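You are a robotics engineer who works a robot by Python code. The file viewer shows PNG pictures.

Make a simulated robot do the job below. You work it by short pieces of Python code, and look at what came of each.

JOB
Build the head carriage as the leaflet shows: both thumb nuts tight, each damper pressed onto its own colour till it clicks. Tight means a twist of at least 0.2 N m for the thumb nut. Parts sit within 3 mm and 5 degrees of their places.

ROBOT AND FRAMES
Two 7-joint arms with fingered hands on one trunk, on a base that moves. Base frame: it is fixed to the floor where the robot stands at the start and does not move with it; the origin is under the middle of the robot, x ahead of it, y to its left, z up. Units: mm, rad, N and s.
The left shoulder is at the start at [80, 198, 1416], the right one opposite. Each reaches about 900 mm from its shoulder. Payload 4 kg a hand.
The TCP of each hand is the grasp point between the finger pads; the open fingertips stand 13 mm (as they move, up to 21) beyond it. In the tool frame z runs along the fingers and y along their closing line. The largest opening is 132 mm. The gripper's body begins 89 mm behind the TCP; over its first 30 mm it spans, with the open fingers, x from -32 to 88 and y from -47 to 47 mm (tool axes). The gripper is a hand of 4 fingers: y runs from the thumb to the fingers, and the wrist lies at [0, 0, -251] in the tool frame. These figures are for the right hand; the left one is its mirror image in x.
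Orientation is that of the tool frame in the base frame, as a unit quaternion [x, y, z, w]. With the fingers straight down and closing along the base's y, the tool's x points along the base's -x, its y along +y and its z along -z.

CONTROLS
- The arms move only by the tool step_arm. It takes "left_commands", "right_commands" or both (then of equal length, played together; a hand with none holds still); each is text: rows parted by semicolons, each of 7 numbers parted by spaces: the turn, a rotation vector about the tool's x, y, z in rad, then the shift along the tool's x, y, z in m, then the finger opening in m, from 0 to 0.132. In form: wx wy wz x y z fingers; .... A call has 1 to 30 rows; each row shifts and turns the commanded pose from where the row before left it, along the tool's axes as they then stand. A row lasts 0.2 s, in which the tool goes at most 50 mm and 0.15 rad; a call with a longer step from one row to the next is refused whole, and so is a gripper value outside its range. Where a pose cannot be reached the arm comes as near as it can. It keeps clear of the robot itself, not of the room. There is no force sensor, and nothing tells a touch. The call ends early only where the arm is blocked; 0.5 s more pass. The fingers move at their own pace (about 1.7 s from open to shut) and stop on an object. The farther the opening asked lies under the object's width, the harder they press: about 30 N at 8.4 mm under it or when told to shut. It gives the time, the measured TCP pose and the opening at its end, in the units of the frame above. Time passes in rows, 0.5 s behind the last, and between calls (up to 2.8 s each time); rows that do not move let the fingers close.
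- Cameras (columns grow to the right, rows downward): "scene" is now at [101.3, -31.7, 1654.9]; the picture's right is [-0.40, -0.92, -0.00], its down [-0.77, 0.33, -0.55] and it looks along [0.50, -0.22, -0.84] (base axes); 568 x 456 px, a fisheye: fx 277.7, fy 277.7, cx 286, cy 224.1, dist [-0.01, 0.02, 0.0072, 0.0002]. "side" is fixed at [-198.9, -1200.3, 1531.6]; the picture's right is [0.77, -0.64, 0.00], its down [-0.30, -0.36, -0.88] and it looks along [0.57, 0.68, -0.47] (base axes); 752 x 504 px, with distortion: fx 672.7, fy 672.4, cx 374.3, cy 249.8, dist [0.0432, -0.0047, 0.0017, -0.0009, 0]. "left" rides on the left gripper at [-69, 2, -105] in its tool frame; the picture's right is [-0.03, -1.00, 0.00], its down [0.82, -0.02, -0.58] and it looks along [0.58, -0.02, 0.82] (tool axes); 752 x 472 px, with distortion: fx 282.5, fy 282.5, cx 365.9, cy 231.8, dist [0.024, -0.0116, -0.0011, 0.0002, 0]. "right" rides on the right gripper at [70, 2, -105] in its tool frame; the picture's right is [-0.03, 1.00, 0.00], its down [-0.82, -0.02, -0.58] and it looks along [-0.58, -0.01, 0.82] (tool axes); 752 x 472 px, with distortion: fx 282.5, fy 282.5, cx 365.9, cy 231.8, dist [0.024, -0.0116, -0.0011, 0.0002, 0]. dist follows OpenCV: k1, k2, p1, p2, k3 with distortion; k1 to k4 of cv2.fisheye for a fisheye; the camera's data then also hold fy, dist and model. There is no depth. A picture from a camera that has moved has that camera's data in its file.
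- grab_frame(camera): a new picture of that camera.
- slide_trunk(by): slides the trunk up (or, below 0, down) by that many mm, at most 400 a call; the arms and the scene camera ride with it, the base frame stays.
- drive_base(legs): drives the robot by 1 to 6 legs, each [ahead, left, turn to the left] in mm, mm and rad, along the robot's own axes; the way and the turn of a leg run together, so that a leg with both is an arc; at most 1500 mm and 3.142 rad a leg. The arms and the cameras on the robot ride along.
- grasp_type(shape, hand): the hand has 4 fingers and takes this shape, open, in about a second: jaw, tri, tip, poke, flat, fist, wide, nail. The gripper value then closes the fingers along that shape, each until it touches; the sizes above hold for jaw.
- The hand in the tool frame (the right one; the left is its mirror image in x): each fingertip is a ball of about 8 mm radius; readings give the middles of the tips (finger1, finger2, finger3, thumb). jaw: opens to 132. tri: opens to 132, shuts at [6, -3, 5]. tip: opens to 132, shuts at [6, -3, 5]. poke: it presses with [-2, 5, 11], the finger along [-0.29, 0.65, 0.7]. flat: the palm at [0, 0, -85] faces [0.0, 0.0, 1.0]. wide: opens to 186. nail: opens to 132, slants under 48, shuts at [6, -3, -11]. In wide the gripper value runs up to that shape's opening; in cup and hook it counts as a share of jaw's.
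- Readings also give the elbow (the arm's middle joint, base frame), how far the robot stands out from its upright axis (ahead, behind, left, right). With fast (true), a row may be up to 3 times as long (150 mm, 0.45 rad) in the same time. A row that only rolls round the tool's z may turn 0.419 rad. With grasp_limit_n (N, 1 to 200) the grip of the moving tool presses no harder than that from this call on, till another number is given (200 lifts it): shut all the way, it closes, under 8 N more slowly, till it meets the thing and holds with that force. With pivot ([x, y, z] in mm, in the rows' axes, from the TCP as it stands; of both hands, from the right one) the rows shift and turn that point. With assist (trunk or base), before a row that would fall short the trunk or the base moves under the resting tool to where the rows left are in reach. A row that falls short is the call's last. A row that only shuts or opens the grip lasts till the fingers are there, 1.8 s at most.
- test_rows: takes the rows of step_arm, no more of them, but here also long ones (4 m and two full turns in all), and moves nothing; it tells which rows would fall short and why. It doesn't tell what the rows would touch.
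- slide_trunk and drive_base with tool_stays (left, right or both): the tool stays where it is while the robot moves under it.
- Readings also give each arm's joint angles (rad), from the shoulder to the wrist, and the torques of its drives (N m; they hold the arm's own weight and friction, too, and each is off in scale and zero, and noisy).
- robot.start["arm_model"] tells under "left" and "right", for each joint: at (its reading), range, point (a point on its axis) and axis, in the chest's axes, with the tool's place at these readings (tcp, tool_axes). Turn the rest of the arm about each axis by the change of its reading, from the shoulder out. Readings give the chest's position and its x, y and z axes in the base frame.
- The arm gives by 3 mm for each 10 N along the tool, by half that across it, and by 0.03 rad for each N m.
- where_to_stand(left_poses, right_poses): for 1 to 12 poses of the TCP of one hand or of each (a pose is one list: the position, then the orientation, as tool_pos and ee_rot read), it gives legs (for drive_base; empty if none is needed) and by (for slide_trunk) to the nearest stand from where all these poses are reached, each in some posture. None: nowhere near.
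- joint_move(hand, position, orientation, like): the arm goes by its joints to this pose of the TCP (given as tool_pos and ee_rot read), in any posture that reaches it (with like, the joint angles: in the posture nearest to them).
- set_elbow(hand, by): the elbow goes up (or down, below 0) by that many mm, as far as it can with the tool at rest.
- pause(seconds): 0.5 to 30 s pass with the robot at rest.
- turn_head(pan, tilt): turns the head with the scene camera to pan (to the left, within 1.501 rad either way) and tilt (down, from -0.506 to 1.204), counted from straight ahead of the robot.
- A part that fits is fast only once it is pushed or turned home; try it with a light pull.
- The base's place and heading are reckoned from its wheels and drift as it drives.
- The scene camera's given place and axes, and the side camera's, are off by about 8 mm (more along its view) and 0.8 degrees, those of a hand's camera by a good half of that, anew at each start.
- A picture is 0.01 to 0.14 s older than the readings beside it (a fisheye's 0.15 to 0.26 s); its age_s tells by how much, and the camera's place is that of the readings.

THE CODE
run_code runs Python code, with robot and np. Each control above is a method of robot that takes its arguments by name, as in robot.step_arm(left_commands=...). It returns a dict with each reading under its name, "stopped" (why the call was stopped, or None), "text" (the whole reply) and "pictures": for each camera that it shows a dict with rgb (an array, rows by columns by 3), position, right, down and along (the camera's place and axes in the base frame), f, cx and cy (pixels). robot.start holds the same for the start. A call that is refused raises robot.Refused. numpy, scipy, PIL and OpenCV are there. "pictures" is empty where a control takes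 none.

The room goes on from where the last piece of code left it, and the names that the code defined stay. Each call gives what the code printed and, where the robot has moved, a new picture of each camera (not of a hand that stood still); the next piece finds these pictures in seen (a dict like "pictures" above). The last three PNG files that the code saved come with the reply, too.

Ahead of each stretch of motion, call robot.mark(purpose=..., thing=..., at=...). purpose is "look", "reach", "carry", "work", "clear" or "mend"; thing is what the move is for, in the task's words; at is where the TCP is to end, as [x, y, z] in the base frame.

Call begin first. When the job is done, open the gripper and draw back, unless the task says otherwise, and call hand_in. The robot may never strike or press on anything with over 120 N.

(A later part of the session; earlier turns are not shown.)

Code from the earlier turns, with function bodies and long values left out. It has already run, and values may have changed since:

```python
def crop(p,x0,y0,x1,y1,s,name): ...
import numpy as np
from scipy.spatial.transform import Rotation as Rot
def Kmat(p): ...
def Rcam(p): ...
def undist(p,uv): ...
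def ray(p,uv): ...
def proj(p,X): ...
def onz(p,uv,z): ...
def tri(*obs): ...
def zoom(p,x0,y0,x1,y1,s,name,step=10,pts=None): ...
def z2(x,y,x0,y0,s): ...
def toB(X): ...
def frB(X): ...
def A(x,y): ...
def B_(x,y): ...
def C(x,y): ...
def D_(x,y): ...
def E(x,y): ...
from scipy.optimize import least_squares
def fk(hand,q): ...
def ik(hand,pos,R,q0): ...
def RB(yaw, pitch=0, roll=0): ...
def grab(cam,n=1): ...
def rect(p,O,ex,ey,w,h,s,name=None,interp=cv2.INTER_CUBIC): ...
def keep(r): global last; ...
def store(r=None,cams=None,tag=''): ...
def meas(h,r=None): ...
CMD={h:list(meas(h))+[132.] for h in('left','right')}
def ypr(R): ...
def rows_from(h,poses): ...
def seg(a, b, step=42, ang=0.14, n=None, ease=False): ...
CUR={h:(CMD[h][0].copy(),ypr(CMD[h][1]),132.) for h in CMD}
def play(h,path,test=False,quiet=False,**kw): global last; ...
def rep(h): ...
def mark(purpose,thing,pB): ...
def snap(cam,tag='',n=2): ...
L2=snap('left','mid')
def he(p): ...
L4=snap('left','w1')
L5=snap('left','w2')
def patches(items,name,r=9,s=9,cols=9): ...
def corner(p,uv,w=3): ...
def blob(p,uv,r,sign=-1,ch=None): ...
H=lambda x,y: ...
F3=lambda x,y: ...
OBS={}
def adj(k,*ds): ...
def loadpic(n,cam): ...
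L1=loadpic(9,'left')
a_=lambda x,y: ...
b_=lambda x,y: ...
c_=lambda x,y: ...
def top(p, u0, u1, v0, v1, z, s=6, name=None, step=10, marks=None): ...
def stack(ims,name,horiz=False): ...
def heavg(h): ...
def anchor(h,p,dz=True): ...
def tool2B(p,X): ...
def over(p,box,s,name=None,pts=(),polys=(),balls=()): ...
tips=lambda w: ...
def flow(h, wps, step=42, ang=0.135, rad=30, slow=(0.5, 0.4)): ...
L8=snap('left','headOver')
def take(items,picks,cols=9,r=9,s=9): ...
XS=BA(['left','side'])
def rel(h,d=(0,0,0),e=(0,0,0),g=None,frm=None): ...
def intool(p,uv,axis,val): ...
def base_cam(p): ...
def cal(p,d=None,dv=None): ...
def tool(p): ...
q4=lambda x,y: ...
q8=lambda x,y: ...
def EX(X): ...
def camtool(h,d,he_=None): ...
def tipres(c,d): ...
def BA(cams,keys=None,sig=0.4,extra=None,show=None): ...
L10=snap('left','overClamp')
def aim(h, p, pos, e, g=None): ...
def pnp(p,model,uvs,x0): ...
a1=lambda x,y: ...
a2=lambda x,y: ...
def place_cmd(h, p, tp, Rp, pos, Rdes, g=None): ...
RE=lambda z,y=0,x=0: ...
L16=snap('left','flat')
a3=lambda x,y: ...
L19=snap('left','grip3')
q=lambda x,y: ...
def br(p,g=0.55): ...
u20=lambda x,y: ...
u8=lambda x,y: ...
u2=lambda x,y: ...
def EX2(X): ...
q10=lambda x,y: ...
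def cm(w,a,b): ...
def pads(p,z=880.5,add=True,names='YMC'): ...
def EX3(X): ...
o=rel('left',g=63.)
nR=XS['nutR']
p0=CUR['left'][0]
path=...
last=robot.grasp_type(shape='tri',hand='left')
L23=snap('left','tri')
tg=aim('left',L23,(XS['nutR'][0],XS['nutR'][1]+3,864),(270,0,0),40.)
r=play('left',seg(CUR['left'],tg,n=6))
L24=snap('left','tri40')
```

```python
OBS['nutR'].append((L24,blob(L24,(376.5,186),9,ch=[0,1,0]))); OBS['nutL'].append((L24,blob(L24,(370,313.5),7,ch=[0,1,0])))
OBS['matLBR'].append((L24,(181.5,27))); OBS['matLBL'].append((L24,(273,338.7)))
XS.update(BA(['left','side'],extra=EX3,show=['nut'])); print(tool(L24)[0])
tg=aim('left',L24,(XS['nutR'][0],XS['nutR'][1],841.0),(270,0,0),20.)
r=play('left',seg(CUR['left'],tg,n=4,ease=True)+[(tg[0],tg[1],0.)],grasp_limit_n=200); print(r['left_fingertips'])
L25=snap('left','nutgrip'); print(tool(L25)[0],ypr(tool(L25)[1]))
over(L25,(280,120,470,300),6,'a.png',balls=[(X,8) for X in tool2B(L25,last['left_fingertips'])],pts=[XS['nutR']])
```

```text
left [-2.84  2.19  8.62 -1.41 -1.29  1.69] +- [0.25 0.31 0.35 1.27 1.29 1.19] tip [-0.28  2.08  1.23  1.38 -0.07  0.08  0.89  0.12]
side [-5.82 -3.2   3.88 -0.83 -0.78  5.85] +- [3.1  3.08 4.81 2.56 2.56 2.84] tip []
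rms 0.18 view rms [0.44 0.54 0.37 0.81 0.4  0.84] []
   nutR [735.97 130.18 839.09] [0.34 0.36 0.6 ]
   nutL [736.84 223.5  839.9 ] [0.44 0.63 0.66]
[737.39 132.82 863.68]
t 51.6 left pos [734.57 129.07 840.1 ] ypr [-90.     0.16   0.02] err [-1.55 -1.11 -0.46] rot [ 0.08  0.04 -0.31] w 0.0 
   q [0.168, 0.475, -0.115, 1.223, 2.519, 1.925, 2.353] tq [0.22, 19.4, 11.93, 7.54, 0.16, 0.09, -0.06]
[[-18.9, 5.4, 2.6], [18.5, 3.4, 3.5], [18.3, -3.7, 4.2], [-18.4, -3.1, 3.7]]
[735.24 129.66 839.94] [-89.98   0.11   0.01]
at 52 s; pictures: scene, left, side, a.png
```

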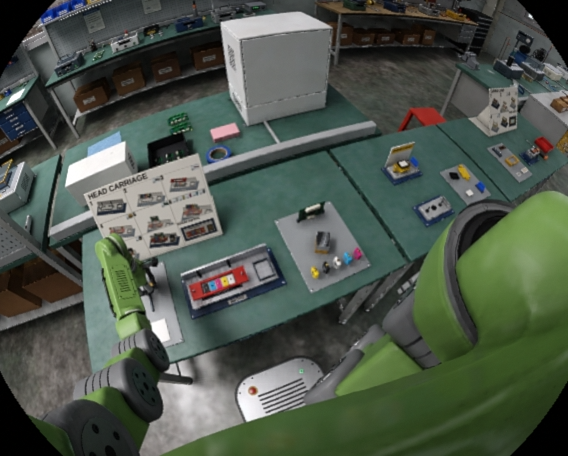

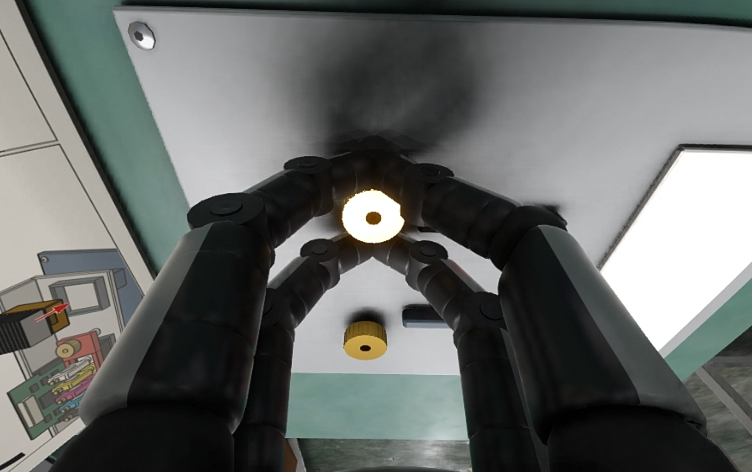

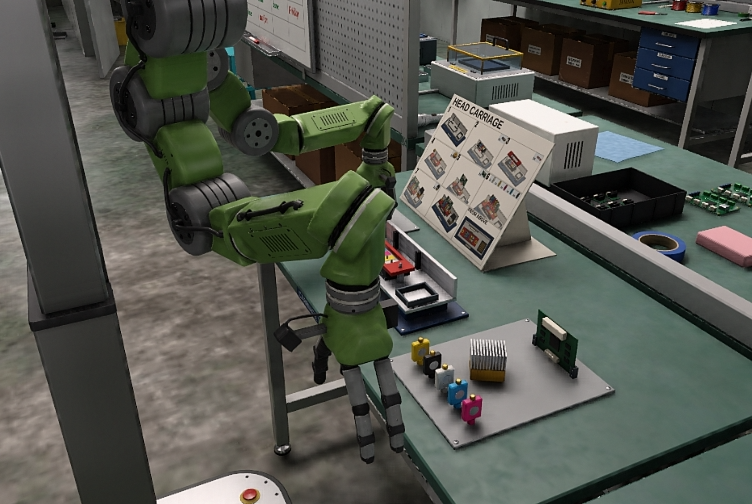

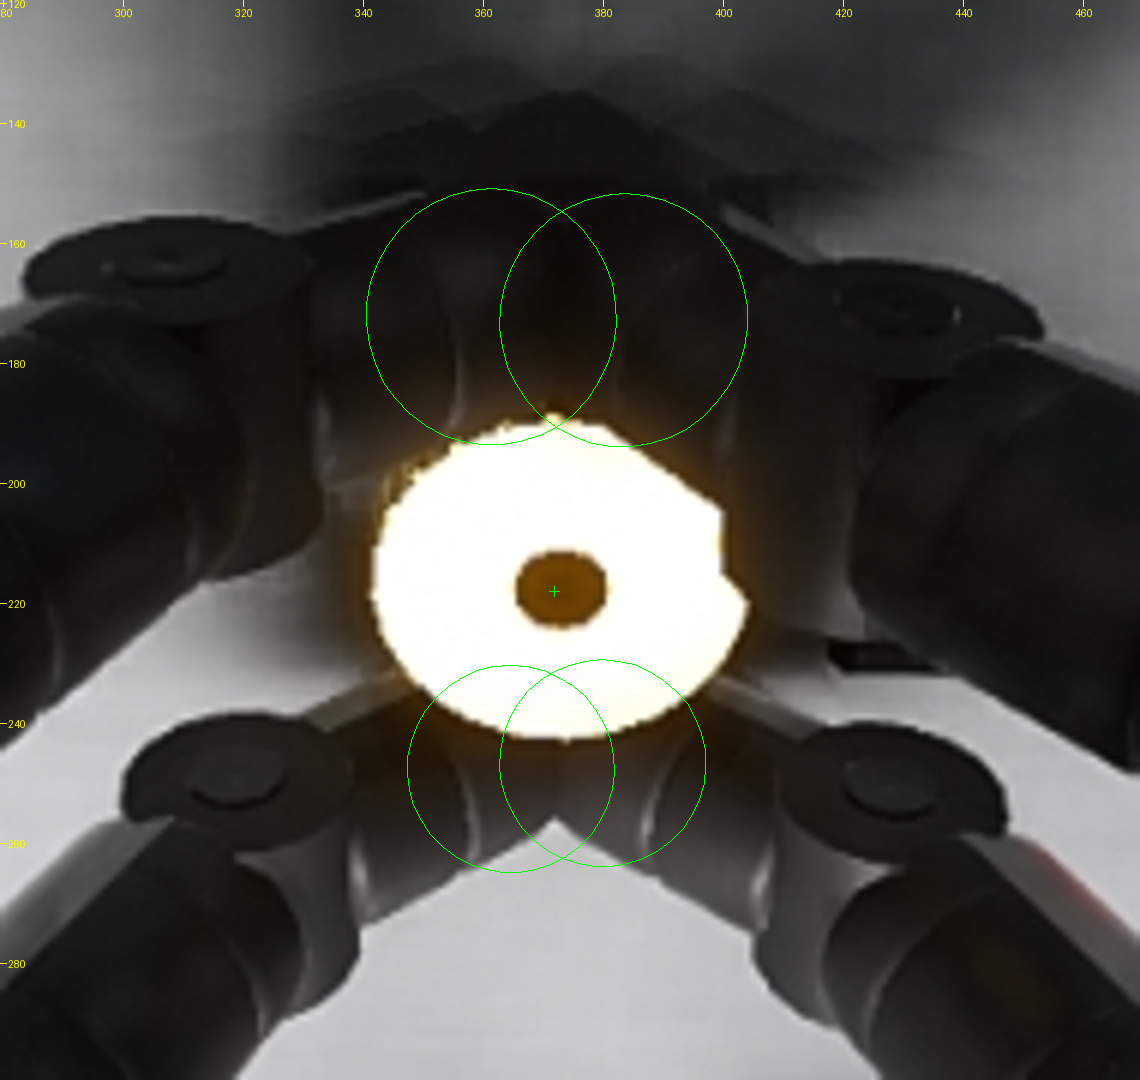

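```python
mark('carry','thumb nut',(641.8,-186,912))
h0=blob(L25,(373,218),11,ch=[0,0,1]); print(h0)
r=play('left',seg(CUR['left'],rel('left',(0,0,22)),n=2))
L26=snap('left','nutup'); h1=blob(L26,h0,11,ch=[0,1,0]); print(h1,r['left_fingertips'])
if np.hypot(h1[0]-h0[0],h1[1]-h0[1])<3:
    p0=CUR['left'][0]
    path=flow('left',[((p0[0]-5,p0[1]-10,935),(270,0,0),0.),((643,-150,945),(266,0,0),0.),((643,-186,932),(265,0,0),0.)],rad=40)
    play('left',path,test=True); r=play('left',path)
    L27=snap('left','nutOver'); print(tool(L27)[0],ypr(tool(L27)[1]))
    over(L27,(220,0,530,330),4,'a.png',pts=[XS['studR']])
```

```text
(373.0602118766215, 217.77219659844337)
t 52.5 left pos [736.68 130.46 862.2 ] ypr [-90.     0.25  -0.05] err [ 0.56  0.28 -0.36] rot [ 0.01 -0.05 -0.31] w 0.0 
   q [0.169, 0.45, -0.079, 1.288, 2.463, 2.033, 2.295] tq [0.57, 18.63, 12.26, 7.72, 0.06, 0.12, -0.07]
(374.81907392600135, 218.89147343170754) [[-17.9, 3.0, 2.5], [17.9, 1.7, 3.2], [18.3, -3.7, 4.2], [-18.4, -3.1, 3.7]]
every row is in reach
left fingertips at the last pose, as now bent (base frame): [[569.0, -364.0, 929.0], [580.0, -330.0, 929.0], [575.0, -328.0, 928.0], [563.0, -363.0, 928.0]]
t 55.3 left pos [ 642.45 -187.61  930.5 ] ypr [-94.84  -0.34   0.13] err [-0.55 -1.61 -1.5 ] rot [0.13 0.34 0.16] w 0.0 
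   q [-0.56, 0.319, 0.047, 1.55, 2.173, 2.482, 2.648] tq [0.21, 17.27, 12.44, 7.58, 0.18, 0.02, -0.11]
[ 642.13 -186.83  931.37] [-94.87  -0.35   0.1 ]
at 55 s; pictures: scene, left, side, a.png
```

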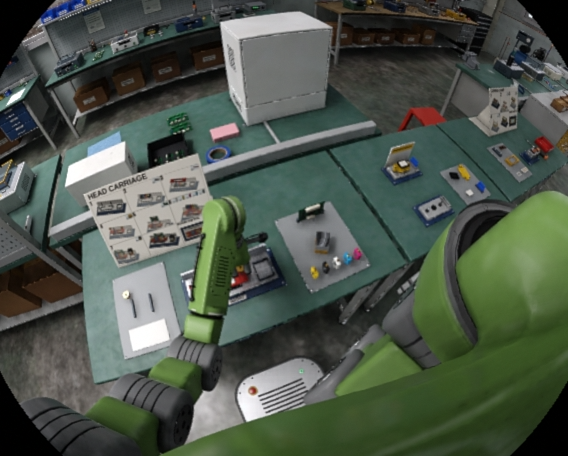

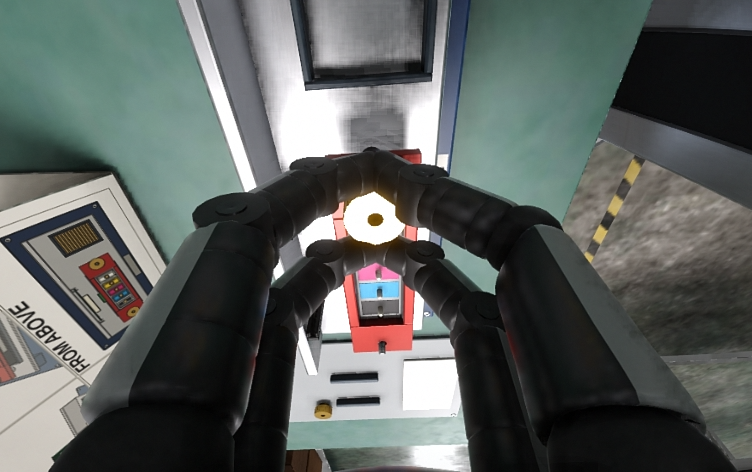

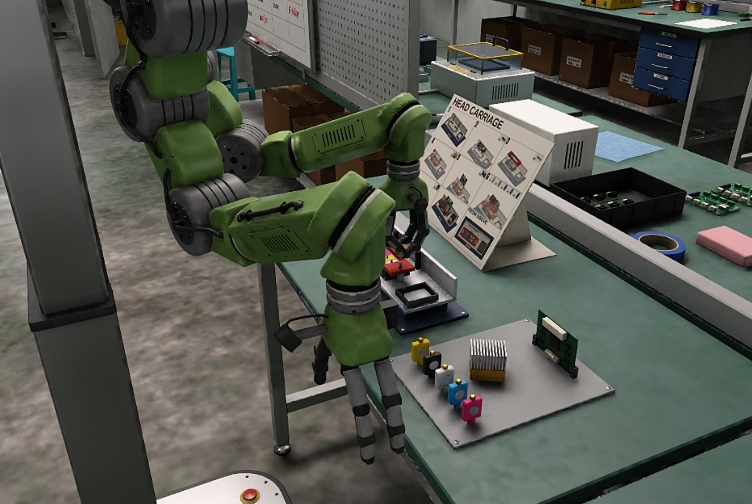

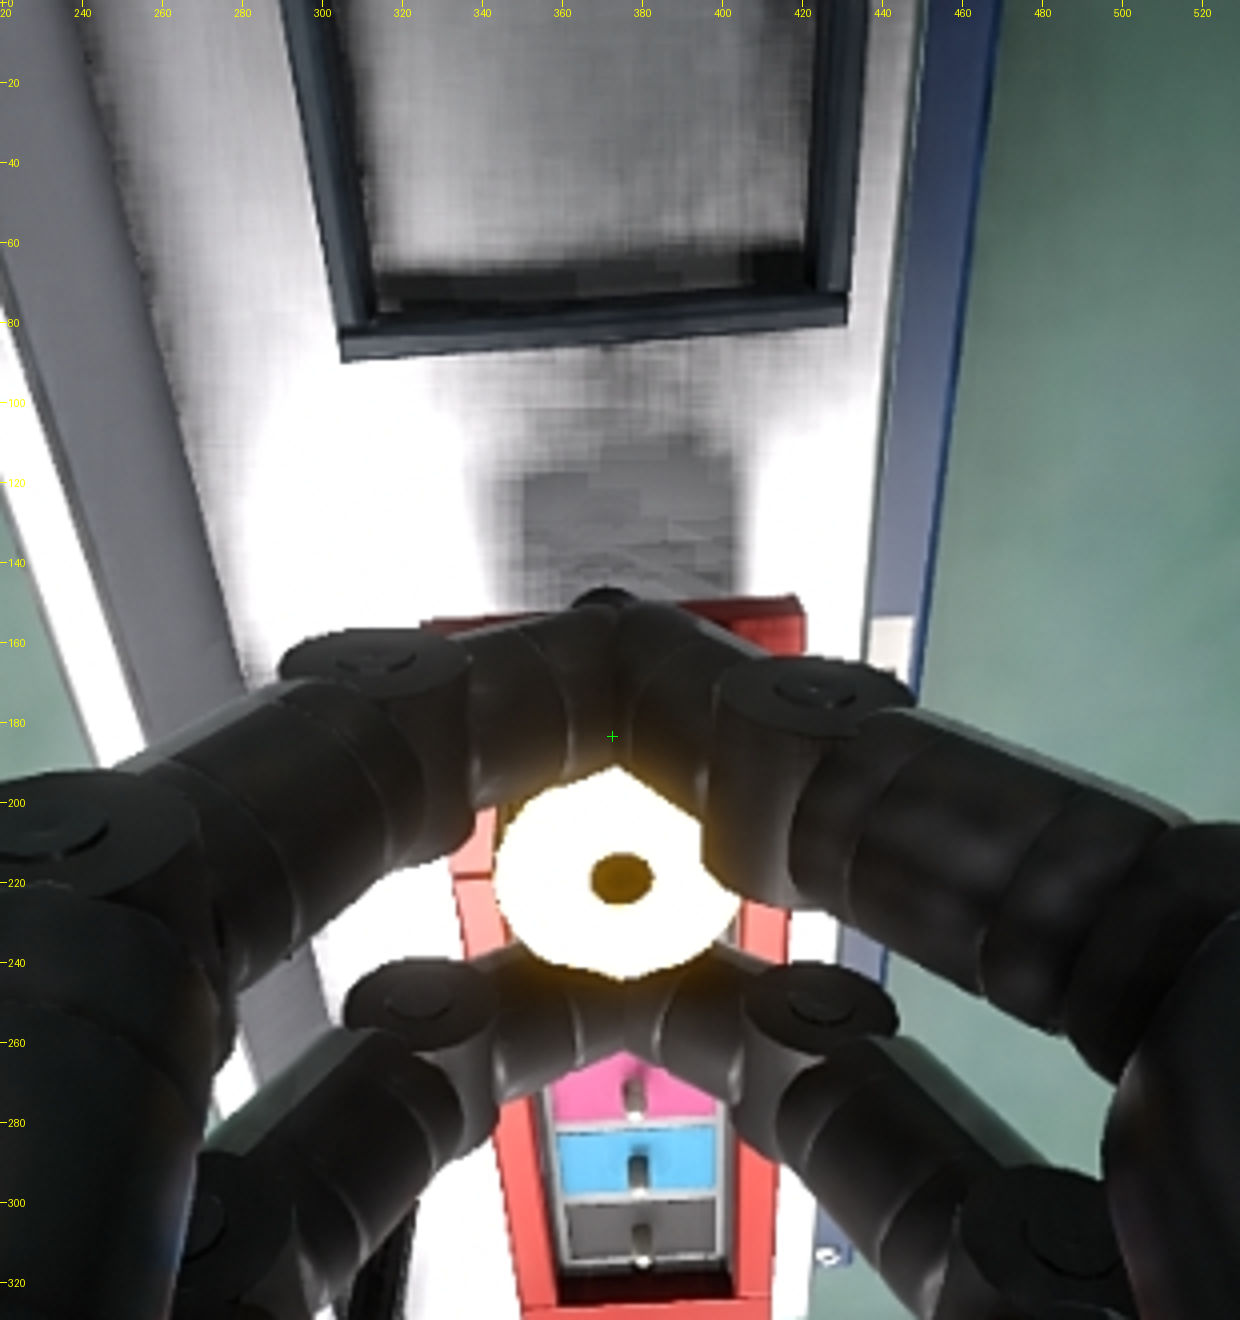

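```python
q=lambda x,y:z2(x,y,220,0,4)
OBS['pkFL']=[(L27,q(847,324)),(L2,c_(292,1100)),(L1,b_(706,488))]
OBS['pkBL']=[(L27,q(342,362)),(L2,c_(528,1106))]
items=[(k,L27,proj(cal(L27),XS[k])[0]) for k in('studL','blueFL','lblR','nutL','matLFL')]+[(k,p,uv) for k in('pkFL','pkBL') for p,uv in OBS[k]]
patches(items,'a.png',cols=10)
hn=blob(L27,h1,11,ch=[0,1,0]); print(hn,intool(L27,hn,0,0),intool(L27,hn,2,.8),intool(L25,h0,2,.8))
zoom(snap('side',n=3),375,225,435,290,12,'b.png')
```

```text
(374.93053608385077, 219.18814673876759) [-0.   -0.49 -0.75] [ 1.   -0.58  0.8 ] [0.31 0.24 0.8 ]
at 55 s; pictures: a.png, b.png
```

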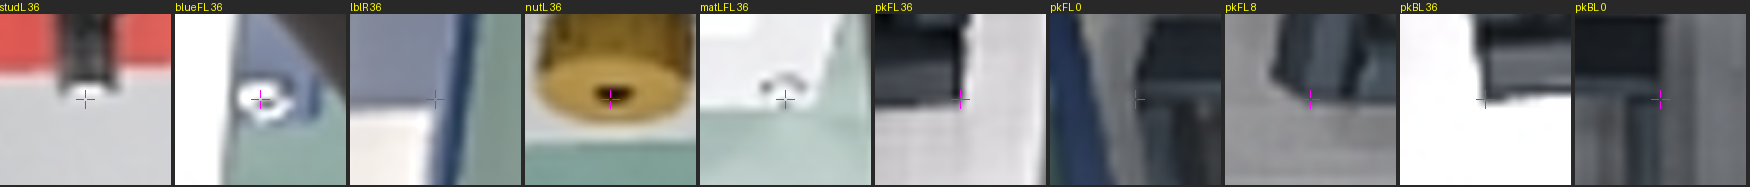

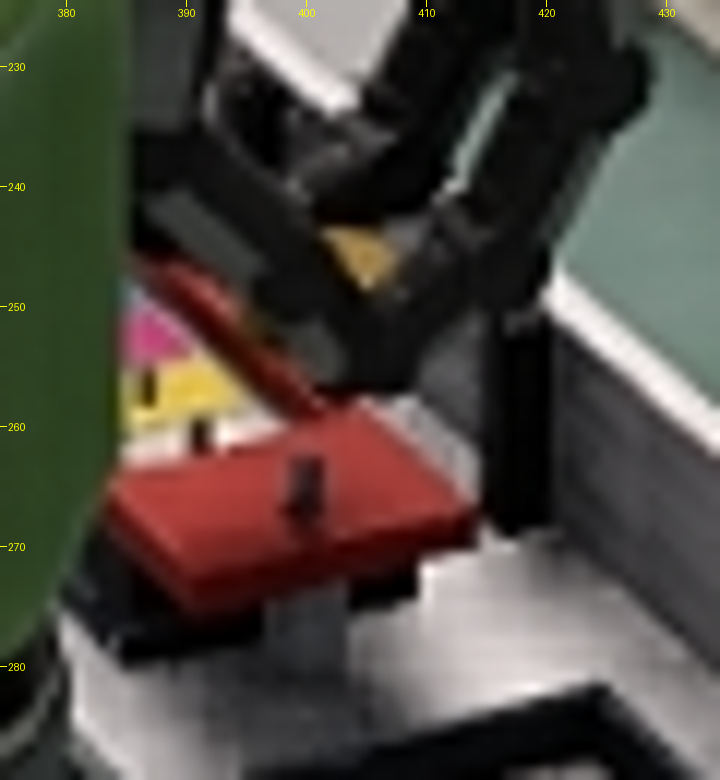

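```python
take(items,{0:(88,94),1:(265,101),2:(431,104),3:(614,95),4:(784,89),5:(962,100),6:(1135,97),7:(1306,99),8:(1486,102),9:(1662,97)},cols=10)
def EX4(X): return EX3(X)+[(X['pkFL'][2]-X['pkBL'][2])/.2]
XS.update(BA(['left','side'],extra=EX4,show=['stud','pk'])); print(tool(L27)[0],ypr(tool(L27)[1]))
nutT=np.array([.5,-.5,13.])
def nut_target(stud,z,yaw): 
    R=RB(yaw); o=R@nutT; return np.array([stud[0]-o[0],stud[1]-o[1],z])
tg=aim('left',L27,nut_target(XS['studR'],913,265),(265,0,0))
r=play('left',seg(CUR['left'],tg,n=3,ease=True))
L28=snap('left','nutNear'); print(tool(L28)[0],ypr(tool(L28)[1]))
items=[(k,L28,proj(cal(L28),XS[k])[0]) for k in('studL','blueFL','lblR','nutL','matLFL','pkFL','pkBL')]
patches(items,'a.png',cols=10)
zoom(snap('side',n=3),375,225,435,290,12,'b.png')
```

```text
left [-2.86  2.15  8.59 -1.66 -1.36  1.91] +- [0.25 0.3  0.35 1.18 1.23 1.13] tip [-0.28  2.09  1.34  1.48 -0.06  0.06  1.01  0.17]
side [-6.   -3.52  4.65 -0.99 -0.71  6.15] +- [3.04 3.04 4.67 2.55 2.53 2.83] tip []
rms 0.2 view rms [0.42 0.52 0.37 0.81 0.4  0.8 ] []
   studL [641.8  -29.46 896.89] [0.25 0.34 0.53]
   studR [ 641.79 -185.82  896.81] [0.34 0.39 0.55]
   pkFRi [ 613.02 -276.25  857.74] [0.51 0.91 1.41]
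   pkFL [ 609.66 -227.47  870.91] [0.4  0.42 0.77]
   pkBL [ 673.82 -227.31  870.95] [0.44 0.44 0.77]
[ 642.29 -187.1   931.88] [-94.89  -0.37   0.13]
t 56.1 left pos [ 642.37 -187.32  913.1 ] ypr [-95.32  -0.16  -0.01] err [-0.59 -2.07 -0.02] rot [ 0.12  0.53 -0.21] w 0.0 
   q [-0.559, 0.319, 0.01, 1.534, 2.253, 2.372, 2.717] tq [0.16, 16.59, 12.49, 7.51, 0.14, 0.06, -0.05]
[ 642.3  -187.    913.97] [-95.33  -0.16  -0.02]
at 56 s; pictures: scene, left, side, a.png, b.png
```

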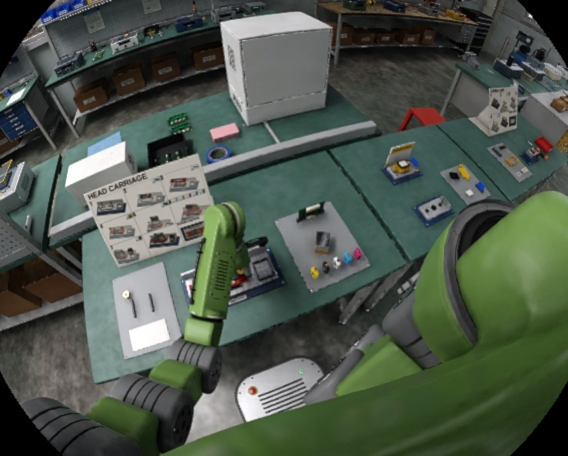

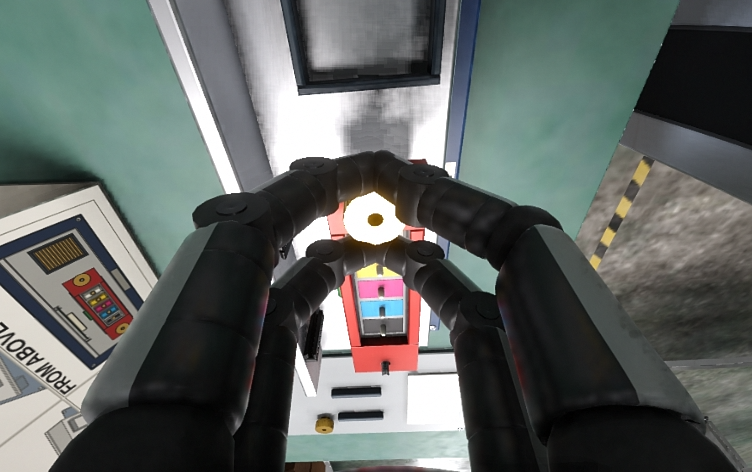

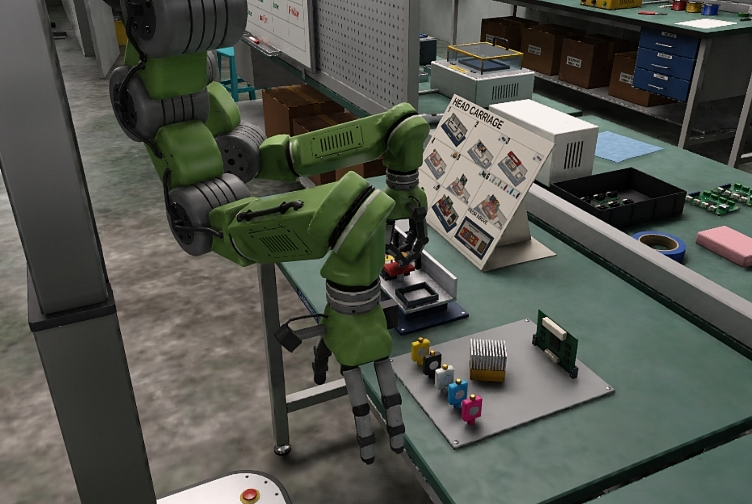

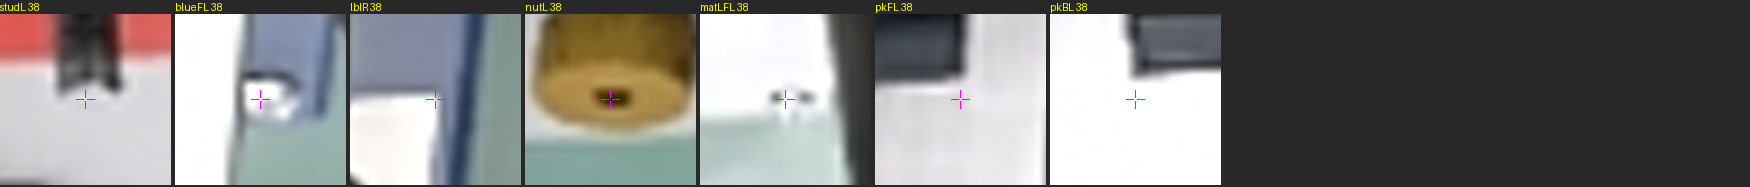

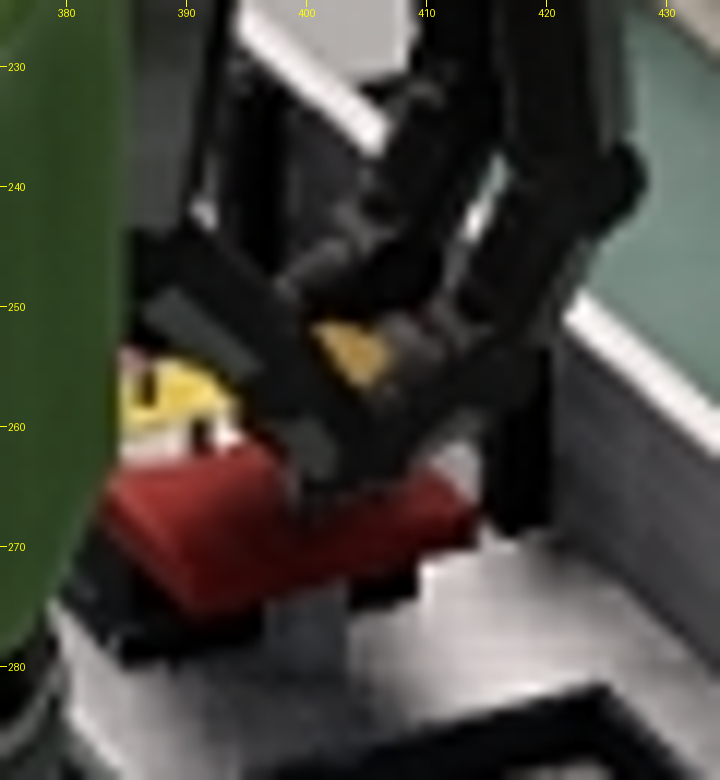

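```python
def fix(p,sig=.4,quiet=False):
    ks=[(k,uv) for k in OBS for q_,uv in OBS[k] if q_ is p and k in XS]; X=np.array([XS[k] for k,_ in ks]); U=np.array([uv for _,uv in ks])
    r=least_squares(lambda d:np.r_[((proj(cal(p,None,d),X)-U)/sig).ravel(),d/np.array([.6,.6,.6,1.7,1.7,1.7])],np.zeros(6),loss='soft_l1',f_scale=2.5); p['dv']=r.x
    if not quiet: print('fix',r.x,'rms',np.sqrt(np.mean(r.fun[:-6]**2))*sig,'tool',tool(p)[0],ypr(tool(p)[1]))
take(items,{0:(90,91),1:(266,98),2:(441,93),3:(612,98),4:(792,100),5:(964,77),6:(1135,76)},cols=10); fix(L28)
tg=aim('left',L28,nut_target(XS['studR'],906,265),(265,0,0)); print(tg,CUR['left'])
r=play('left',seg(CUR['left'],tg,n=3))
L29=snap('left','nutOn'); print(tool(L29)[0],ypr(tool(L29)[1]),blob(L29,hn,11,ch=[0,1,0]),hn,r['left_fingertips'])
over(L29,(280,120,470,300),4,'a.png')
```

```text
fix [ 0.02  0.84  0.54  0.56 -1.3   0.08] rms 0.2590816293416776 tool [ 642.5  -186.08  913.97] [-95.38  -0.1   -0.06]
(array([ 642.7 , -185.54,  905.15]), array([265.27,   0.47,  -0.08]), 0.0) (array([ 642.96, -185.26,  913.12]), array([264.89,   0.37,  -0.13]), 0.0)
t 57.2 left pos [ 641.91 -186.    904.7 ] ypr [-94.84   0.43  -0.21] err [-0.79 -0.46 -0.45] rot [-0.13  0.04 -0.11] w 0.0 
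   q [-0.562, 0.314, -0.003, 1.531, 2.286, 2.318, 2.765] tq [-1.41, 17.97, 12.19, 7.48, 0.44, 0.21, -0.07]
[ 641.32 -186.03  904.62] [-94.85   0.35  -0.17] (374.4551863572433, 219.38180379746836) (374.93053608385077, 219.18814673876759) [[-17.9, 3.0, 2.5], [17.9, 1.7, 3.2], [18.3, -3.7, 4.2], [-18.4, -3.1, 3.7]]
at 57 s; pictures: scene, left, side, a.png
```

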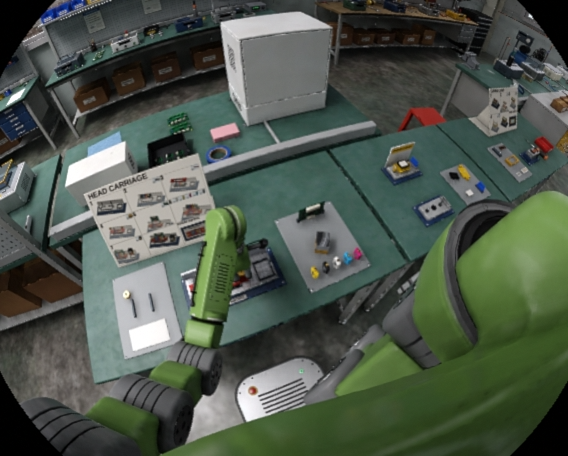

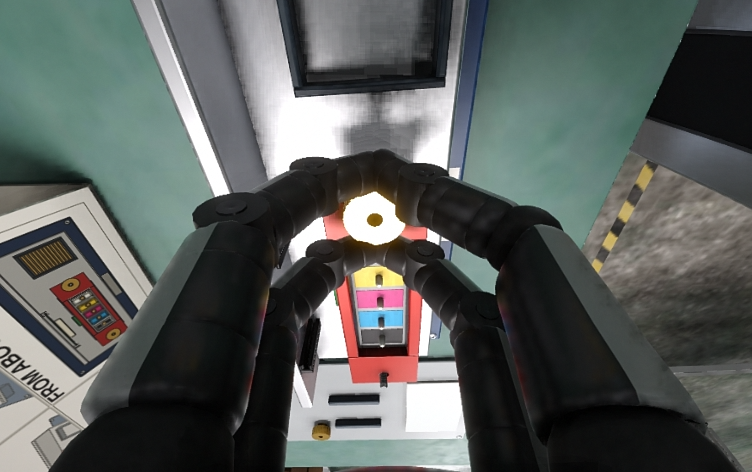

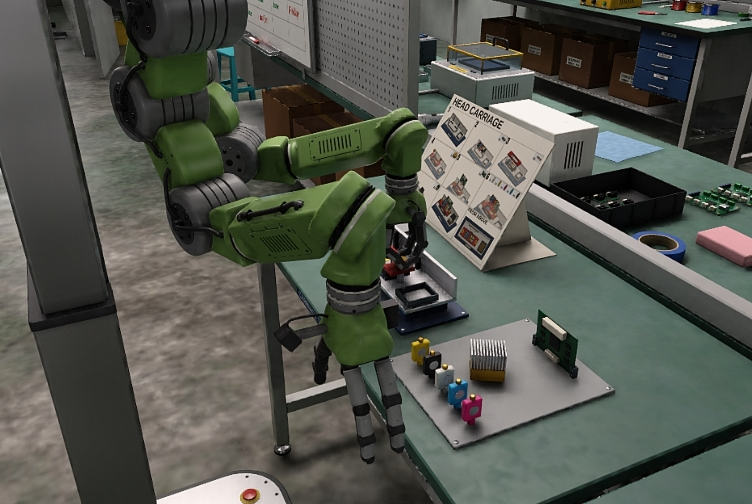

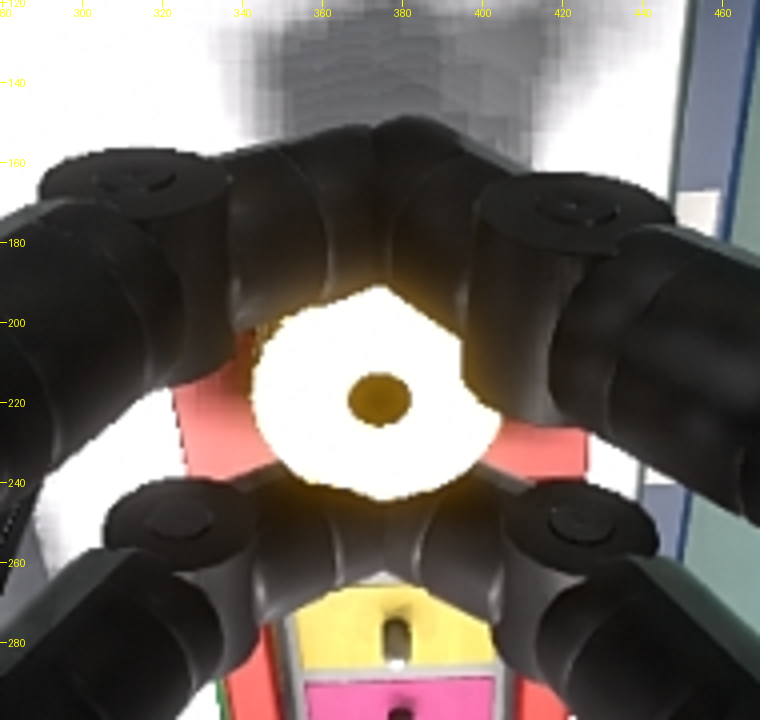

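```python
r=play('left',seg(CUR['left'],rel('left',(0,0,-4.5)),n=2))
L30=snap('left','nutOn2'); print(tool(L30)[0],ypr(tool(L30)[1]),blob(L30,hn,11,ch=[0,1,0]),r['left_fingertips'])
print([l for l in r['text'].split('\n') if 'allow' in l])
```

```text
t 57.9 left pos [ 641.58 -186.71  904.4 ] ypr [-94.84   0.6   -0.35] err [-1.12 -1.17  3.75] rot [-0.28 -0.13 -0.12] w 0.0 
   q [-0.56, 0.318, -0.007, 1.525, 2.297, 2.304, 2.775] tq [-1.42, 14.69, 9.41, 5.17, 0.46, 0.07, -0.11]
[ 641.78 -186.53  904.32] [-94.79   0.57  -0.25] (374.9092022001137, 220.85623394313495) [[-17.9, 3.0, 2.5], [17.9, 1.7, 3.2], [18.3, -3.7, 4.2], [-18.4, -3.1, 3.7]]
["left joints allow a turn about the tool's z of: [5.76, -0.175]"]
at 58 s; pictures: scene, side
```

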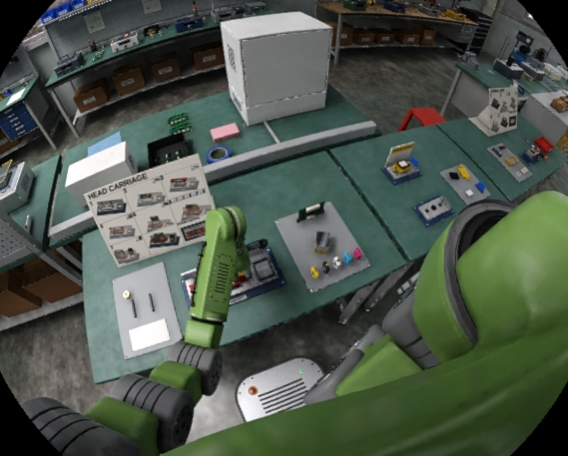

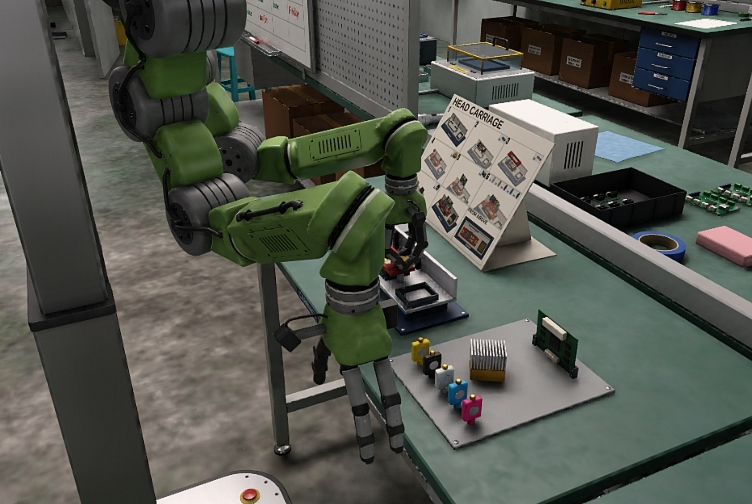

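```python
def roll(h,deg,step=23.0,g=None):
    n=int(np.ceil(abs(deg)/step)); return seg(CUR[h],rel(h,e=(deg,0,0),g=g),n=n)
def st(h):
    p,R=meas(h); e=np.degrees(CMD[h][1]@Rot.from_matrix(CMD[h][1].T@R).as_rotvec())
    print('t',last['clock'],'pos',p,'dz %.1f'%(p[2]-CMD[h][0][2]),'yawerr %.2f'%e[2],'j7',last[h+'_joint angles'][6],'tq',last[h+'_joint torques'],'w',last[h+'_gripper_width'],'\n   tips',last[h+'_fingertips'])
mark('work','thumb nut',(641.8,-186,899))
r=play('left',roll('left',-160),quiet=True); st('left'); La=snap('left','turn',1); print(tool(La)[0])
if abs(last['left_joint torques'][6])<0.3:
    r=play('left',roll('left',-160),quiet=True); st('left'); Lb=snap('left','turn',1); print(tool(Lb)[0])
stack([over(La,(300,150,450,290),5),over(Lb,(300,150,450,290),5)],'a.png',True)
```

```text
t 59.7 pos [ 642.27 -185.8   902.1 ] dz 1.5 yawerr -0.32 j7 -0.012 tq [0.0, 15.35, 11.52, 6.48, 0.09, -0.51, -0.11] w 0.0 
   tips [[-17.9, 3.0, 2.5], [17.9, 1.7, 3.2], [18.3, -3.7, 4.2], [-18.5, -1.2, 4.3]]
[ 642.28 -186.1   902.05]
t 61.6 pos [ 643.26 -185.64  902.5 ] dz 1.9 yawerr -0.12 j7 -2.756 tq [-0.88, 15.39, 11.93, 6.06, 0.48, 0.17, -0.07] w 0.0 
   tips [[-17.9, 3.0, 2.5], [17.9, 1.7, 3.2], [18.3, -3.7, 4.2], [-18.5, -1.2, 4.3]]
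[ 641.84 -185.77  902.46]
at 62 s; pictures: scene, left, side, a.png
```

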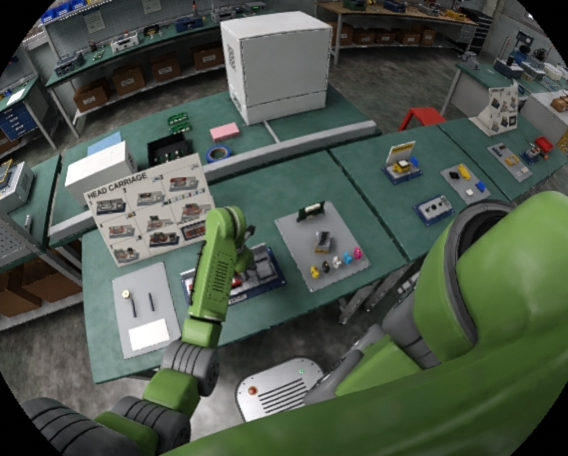

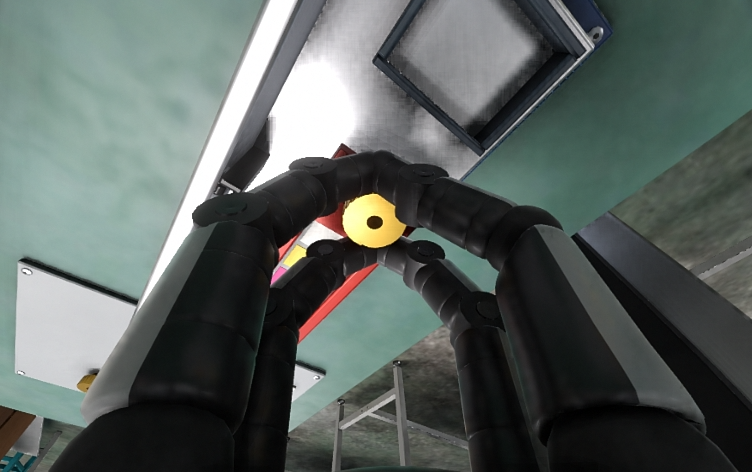

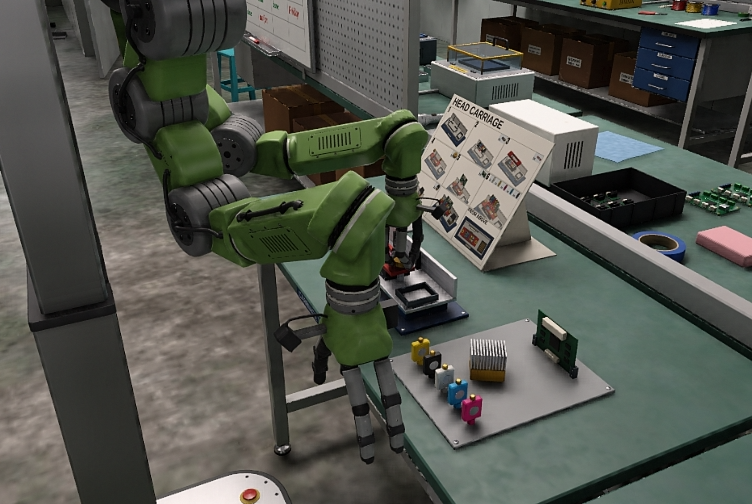

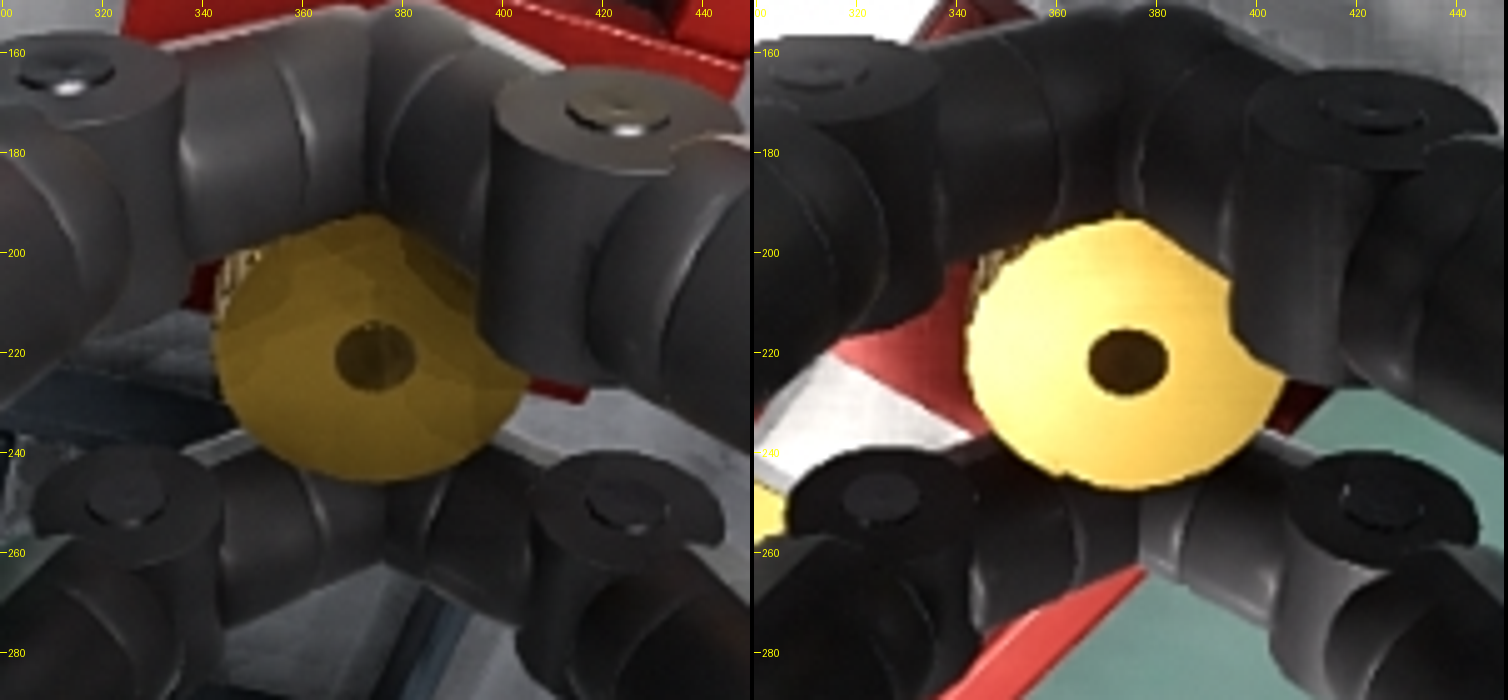

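```python
def nuttop(p,stud,guess=(374.5,220)):
    uv=blob(p,guess,11,ch=[0,1,0]); o,d=ray(cal(p),uv); s=((np.array(stud[:2])-o[:2])@d[:2])/(d[:2]@d[:2]); X=o+s*d
    X2=tool2B(p,intool(p,uv,0,0)); return np.round(uv,1),X,X2
print(nuttop(Lb,XS['studR']))
o=rel('left',(0,0,3),g=20.)
r=play('left',[rel('left',g=20.),o],quiet=True); st('left')
r=play('left',roll('left',326),quiet=True); st('left')
Lc=snap('left','back',2); print(nuttop(Lc,XS['studR']))
over(Lc,(280,120,470,300),4,'a.png')
```

```text
(array([374.3, 222. ]), array([ 641.69, -185.9 ,  905.34]), array([ 641.67, -185.88,  905.3 ]))
t 63.1 pos [ 642.06 -186.17  903.3 ] dz -0.3 yawerr -0.21 j7 -2.761 tq [-0.66, 15.74, 13.66, 7.86, 0.04, 0.18, -0.08] w 20.5 
   tips [[-18.4, 20.2, 6.1], [17.9, 19.8, 5.3], [17.9, -19.5, 6.6], [-18.1, -18.1, 5.2]]
t 66.6 pos [ 641.92 -186.41  903.7 ] dz 0.1 yawerr 0.03 j7 2.868 tq [-0.1, 16.66, 12.05, 7.54, 0.1, 0.04, -0.18] w 19.2 
   tips [[-17.8, 19.7, 6.4], [18.5, 17.9, 6.3], [17.8, -17.7, 5.8], [-18.1, -18.1, 5.2]]
(array([375.3, 221.7]), array([ 641.59, -185.84,  904.87]), array([ 641.68, -186.71,  906.2 ]))
at 67 s; pictures: scene, left, side, a.png
```

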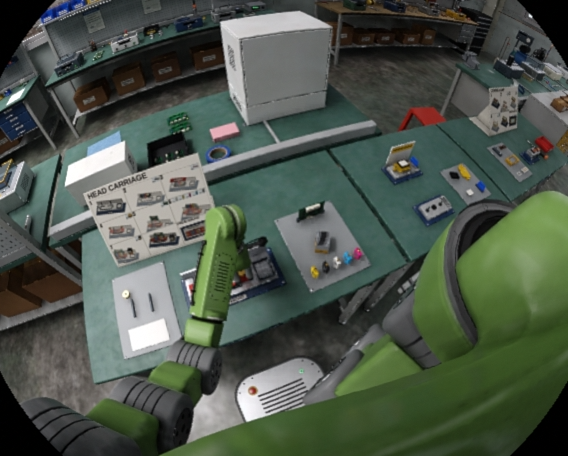

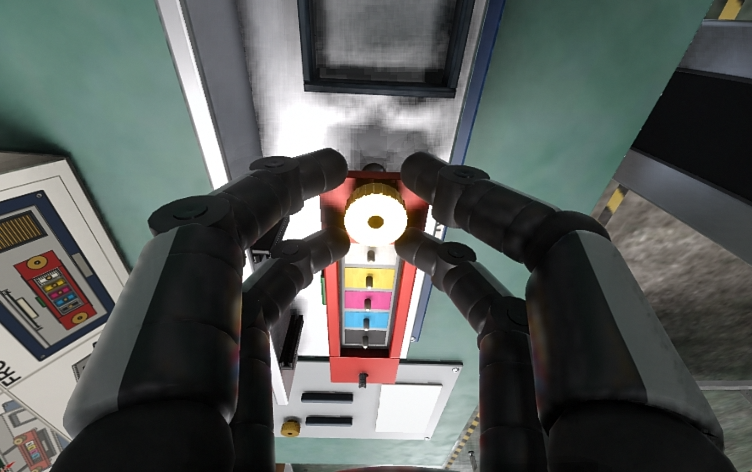

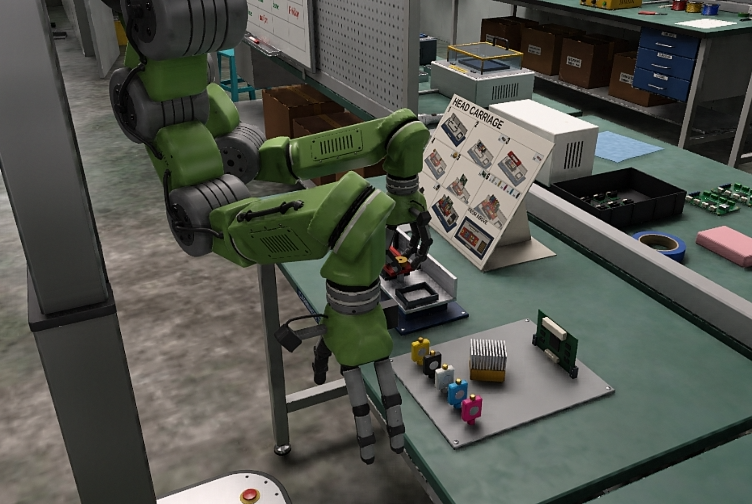

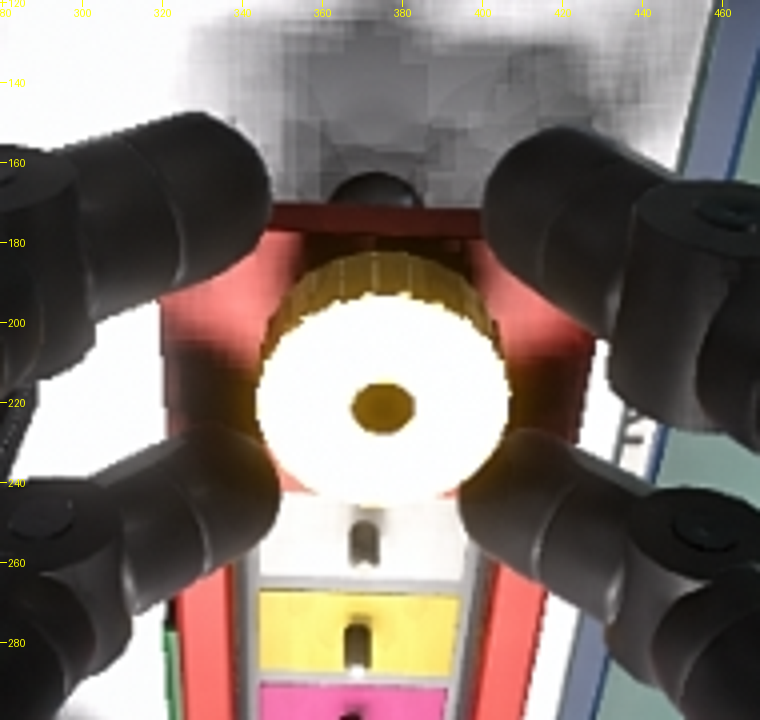

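```python
r=play('left',[rel('left',g=0.)]+roll('left',-328,23.5,g=0.),quiet=True); st('left')
Ld=snap('left','stroke2',1); print(nuttop(Ld,XS['studR']))
over(Ld,(280,120,470,300),4,'a.png')
```

```text
t 70.9 pos [ 641.72 -186.05  902.7 ] dz -0.9 yawerr -0.34 j7 -2.78 tq [-1.14, 19.89, 16.23, 8.55, 0.22, 0.17, -0.09] w 0.2 
   tips [[-17.4, 2.3, 3.0], [18.0, 3.6, 4.2], [18.2, -2.0, 3.8], [-18.9, -3.6, 3.6]]
(array([373.8, 220.2]), array([ 641.77, -185.83,  903.98]), array([ 641.8 , -185.88,  904.08]))
at 71 s; pictures: scene, left, side, a.png
```

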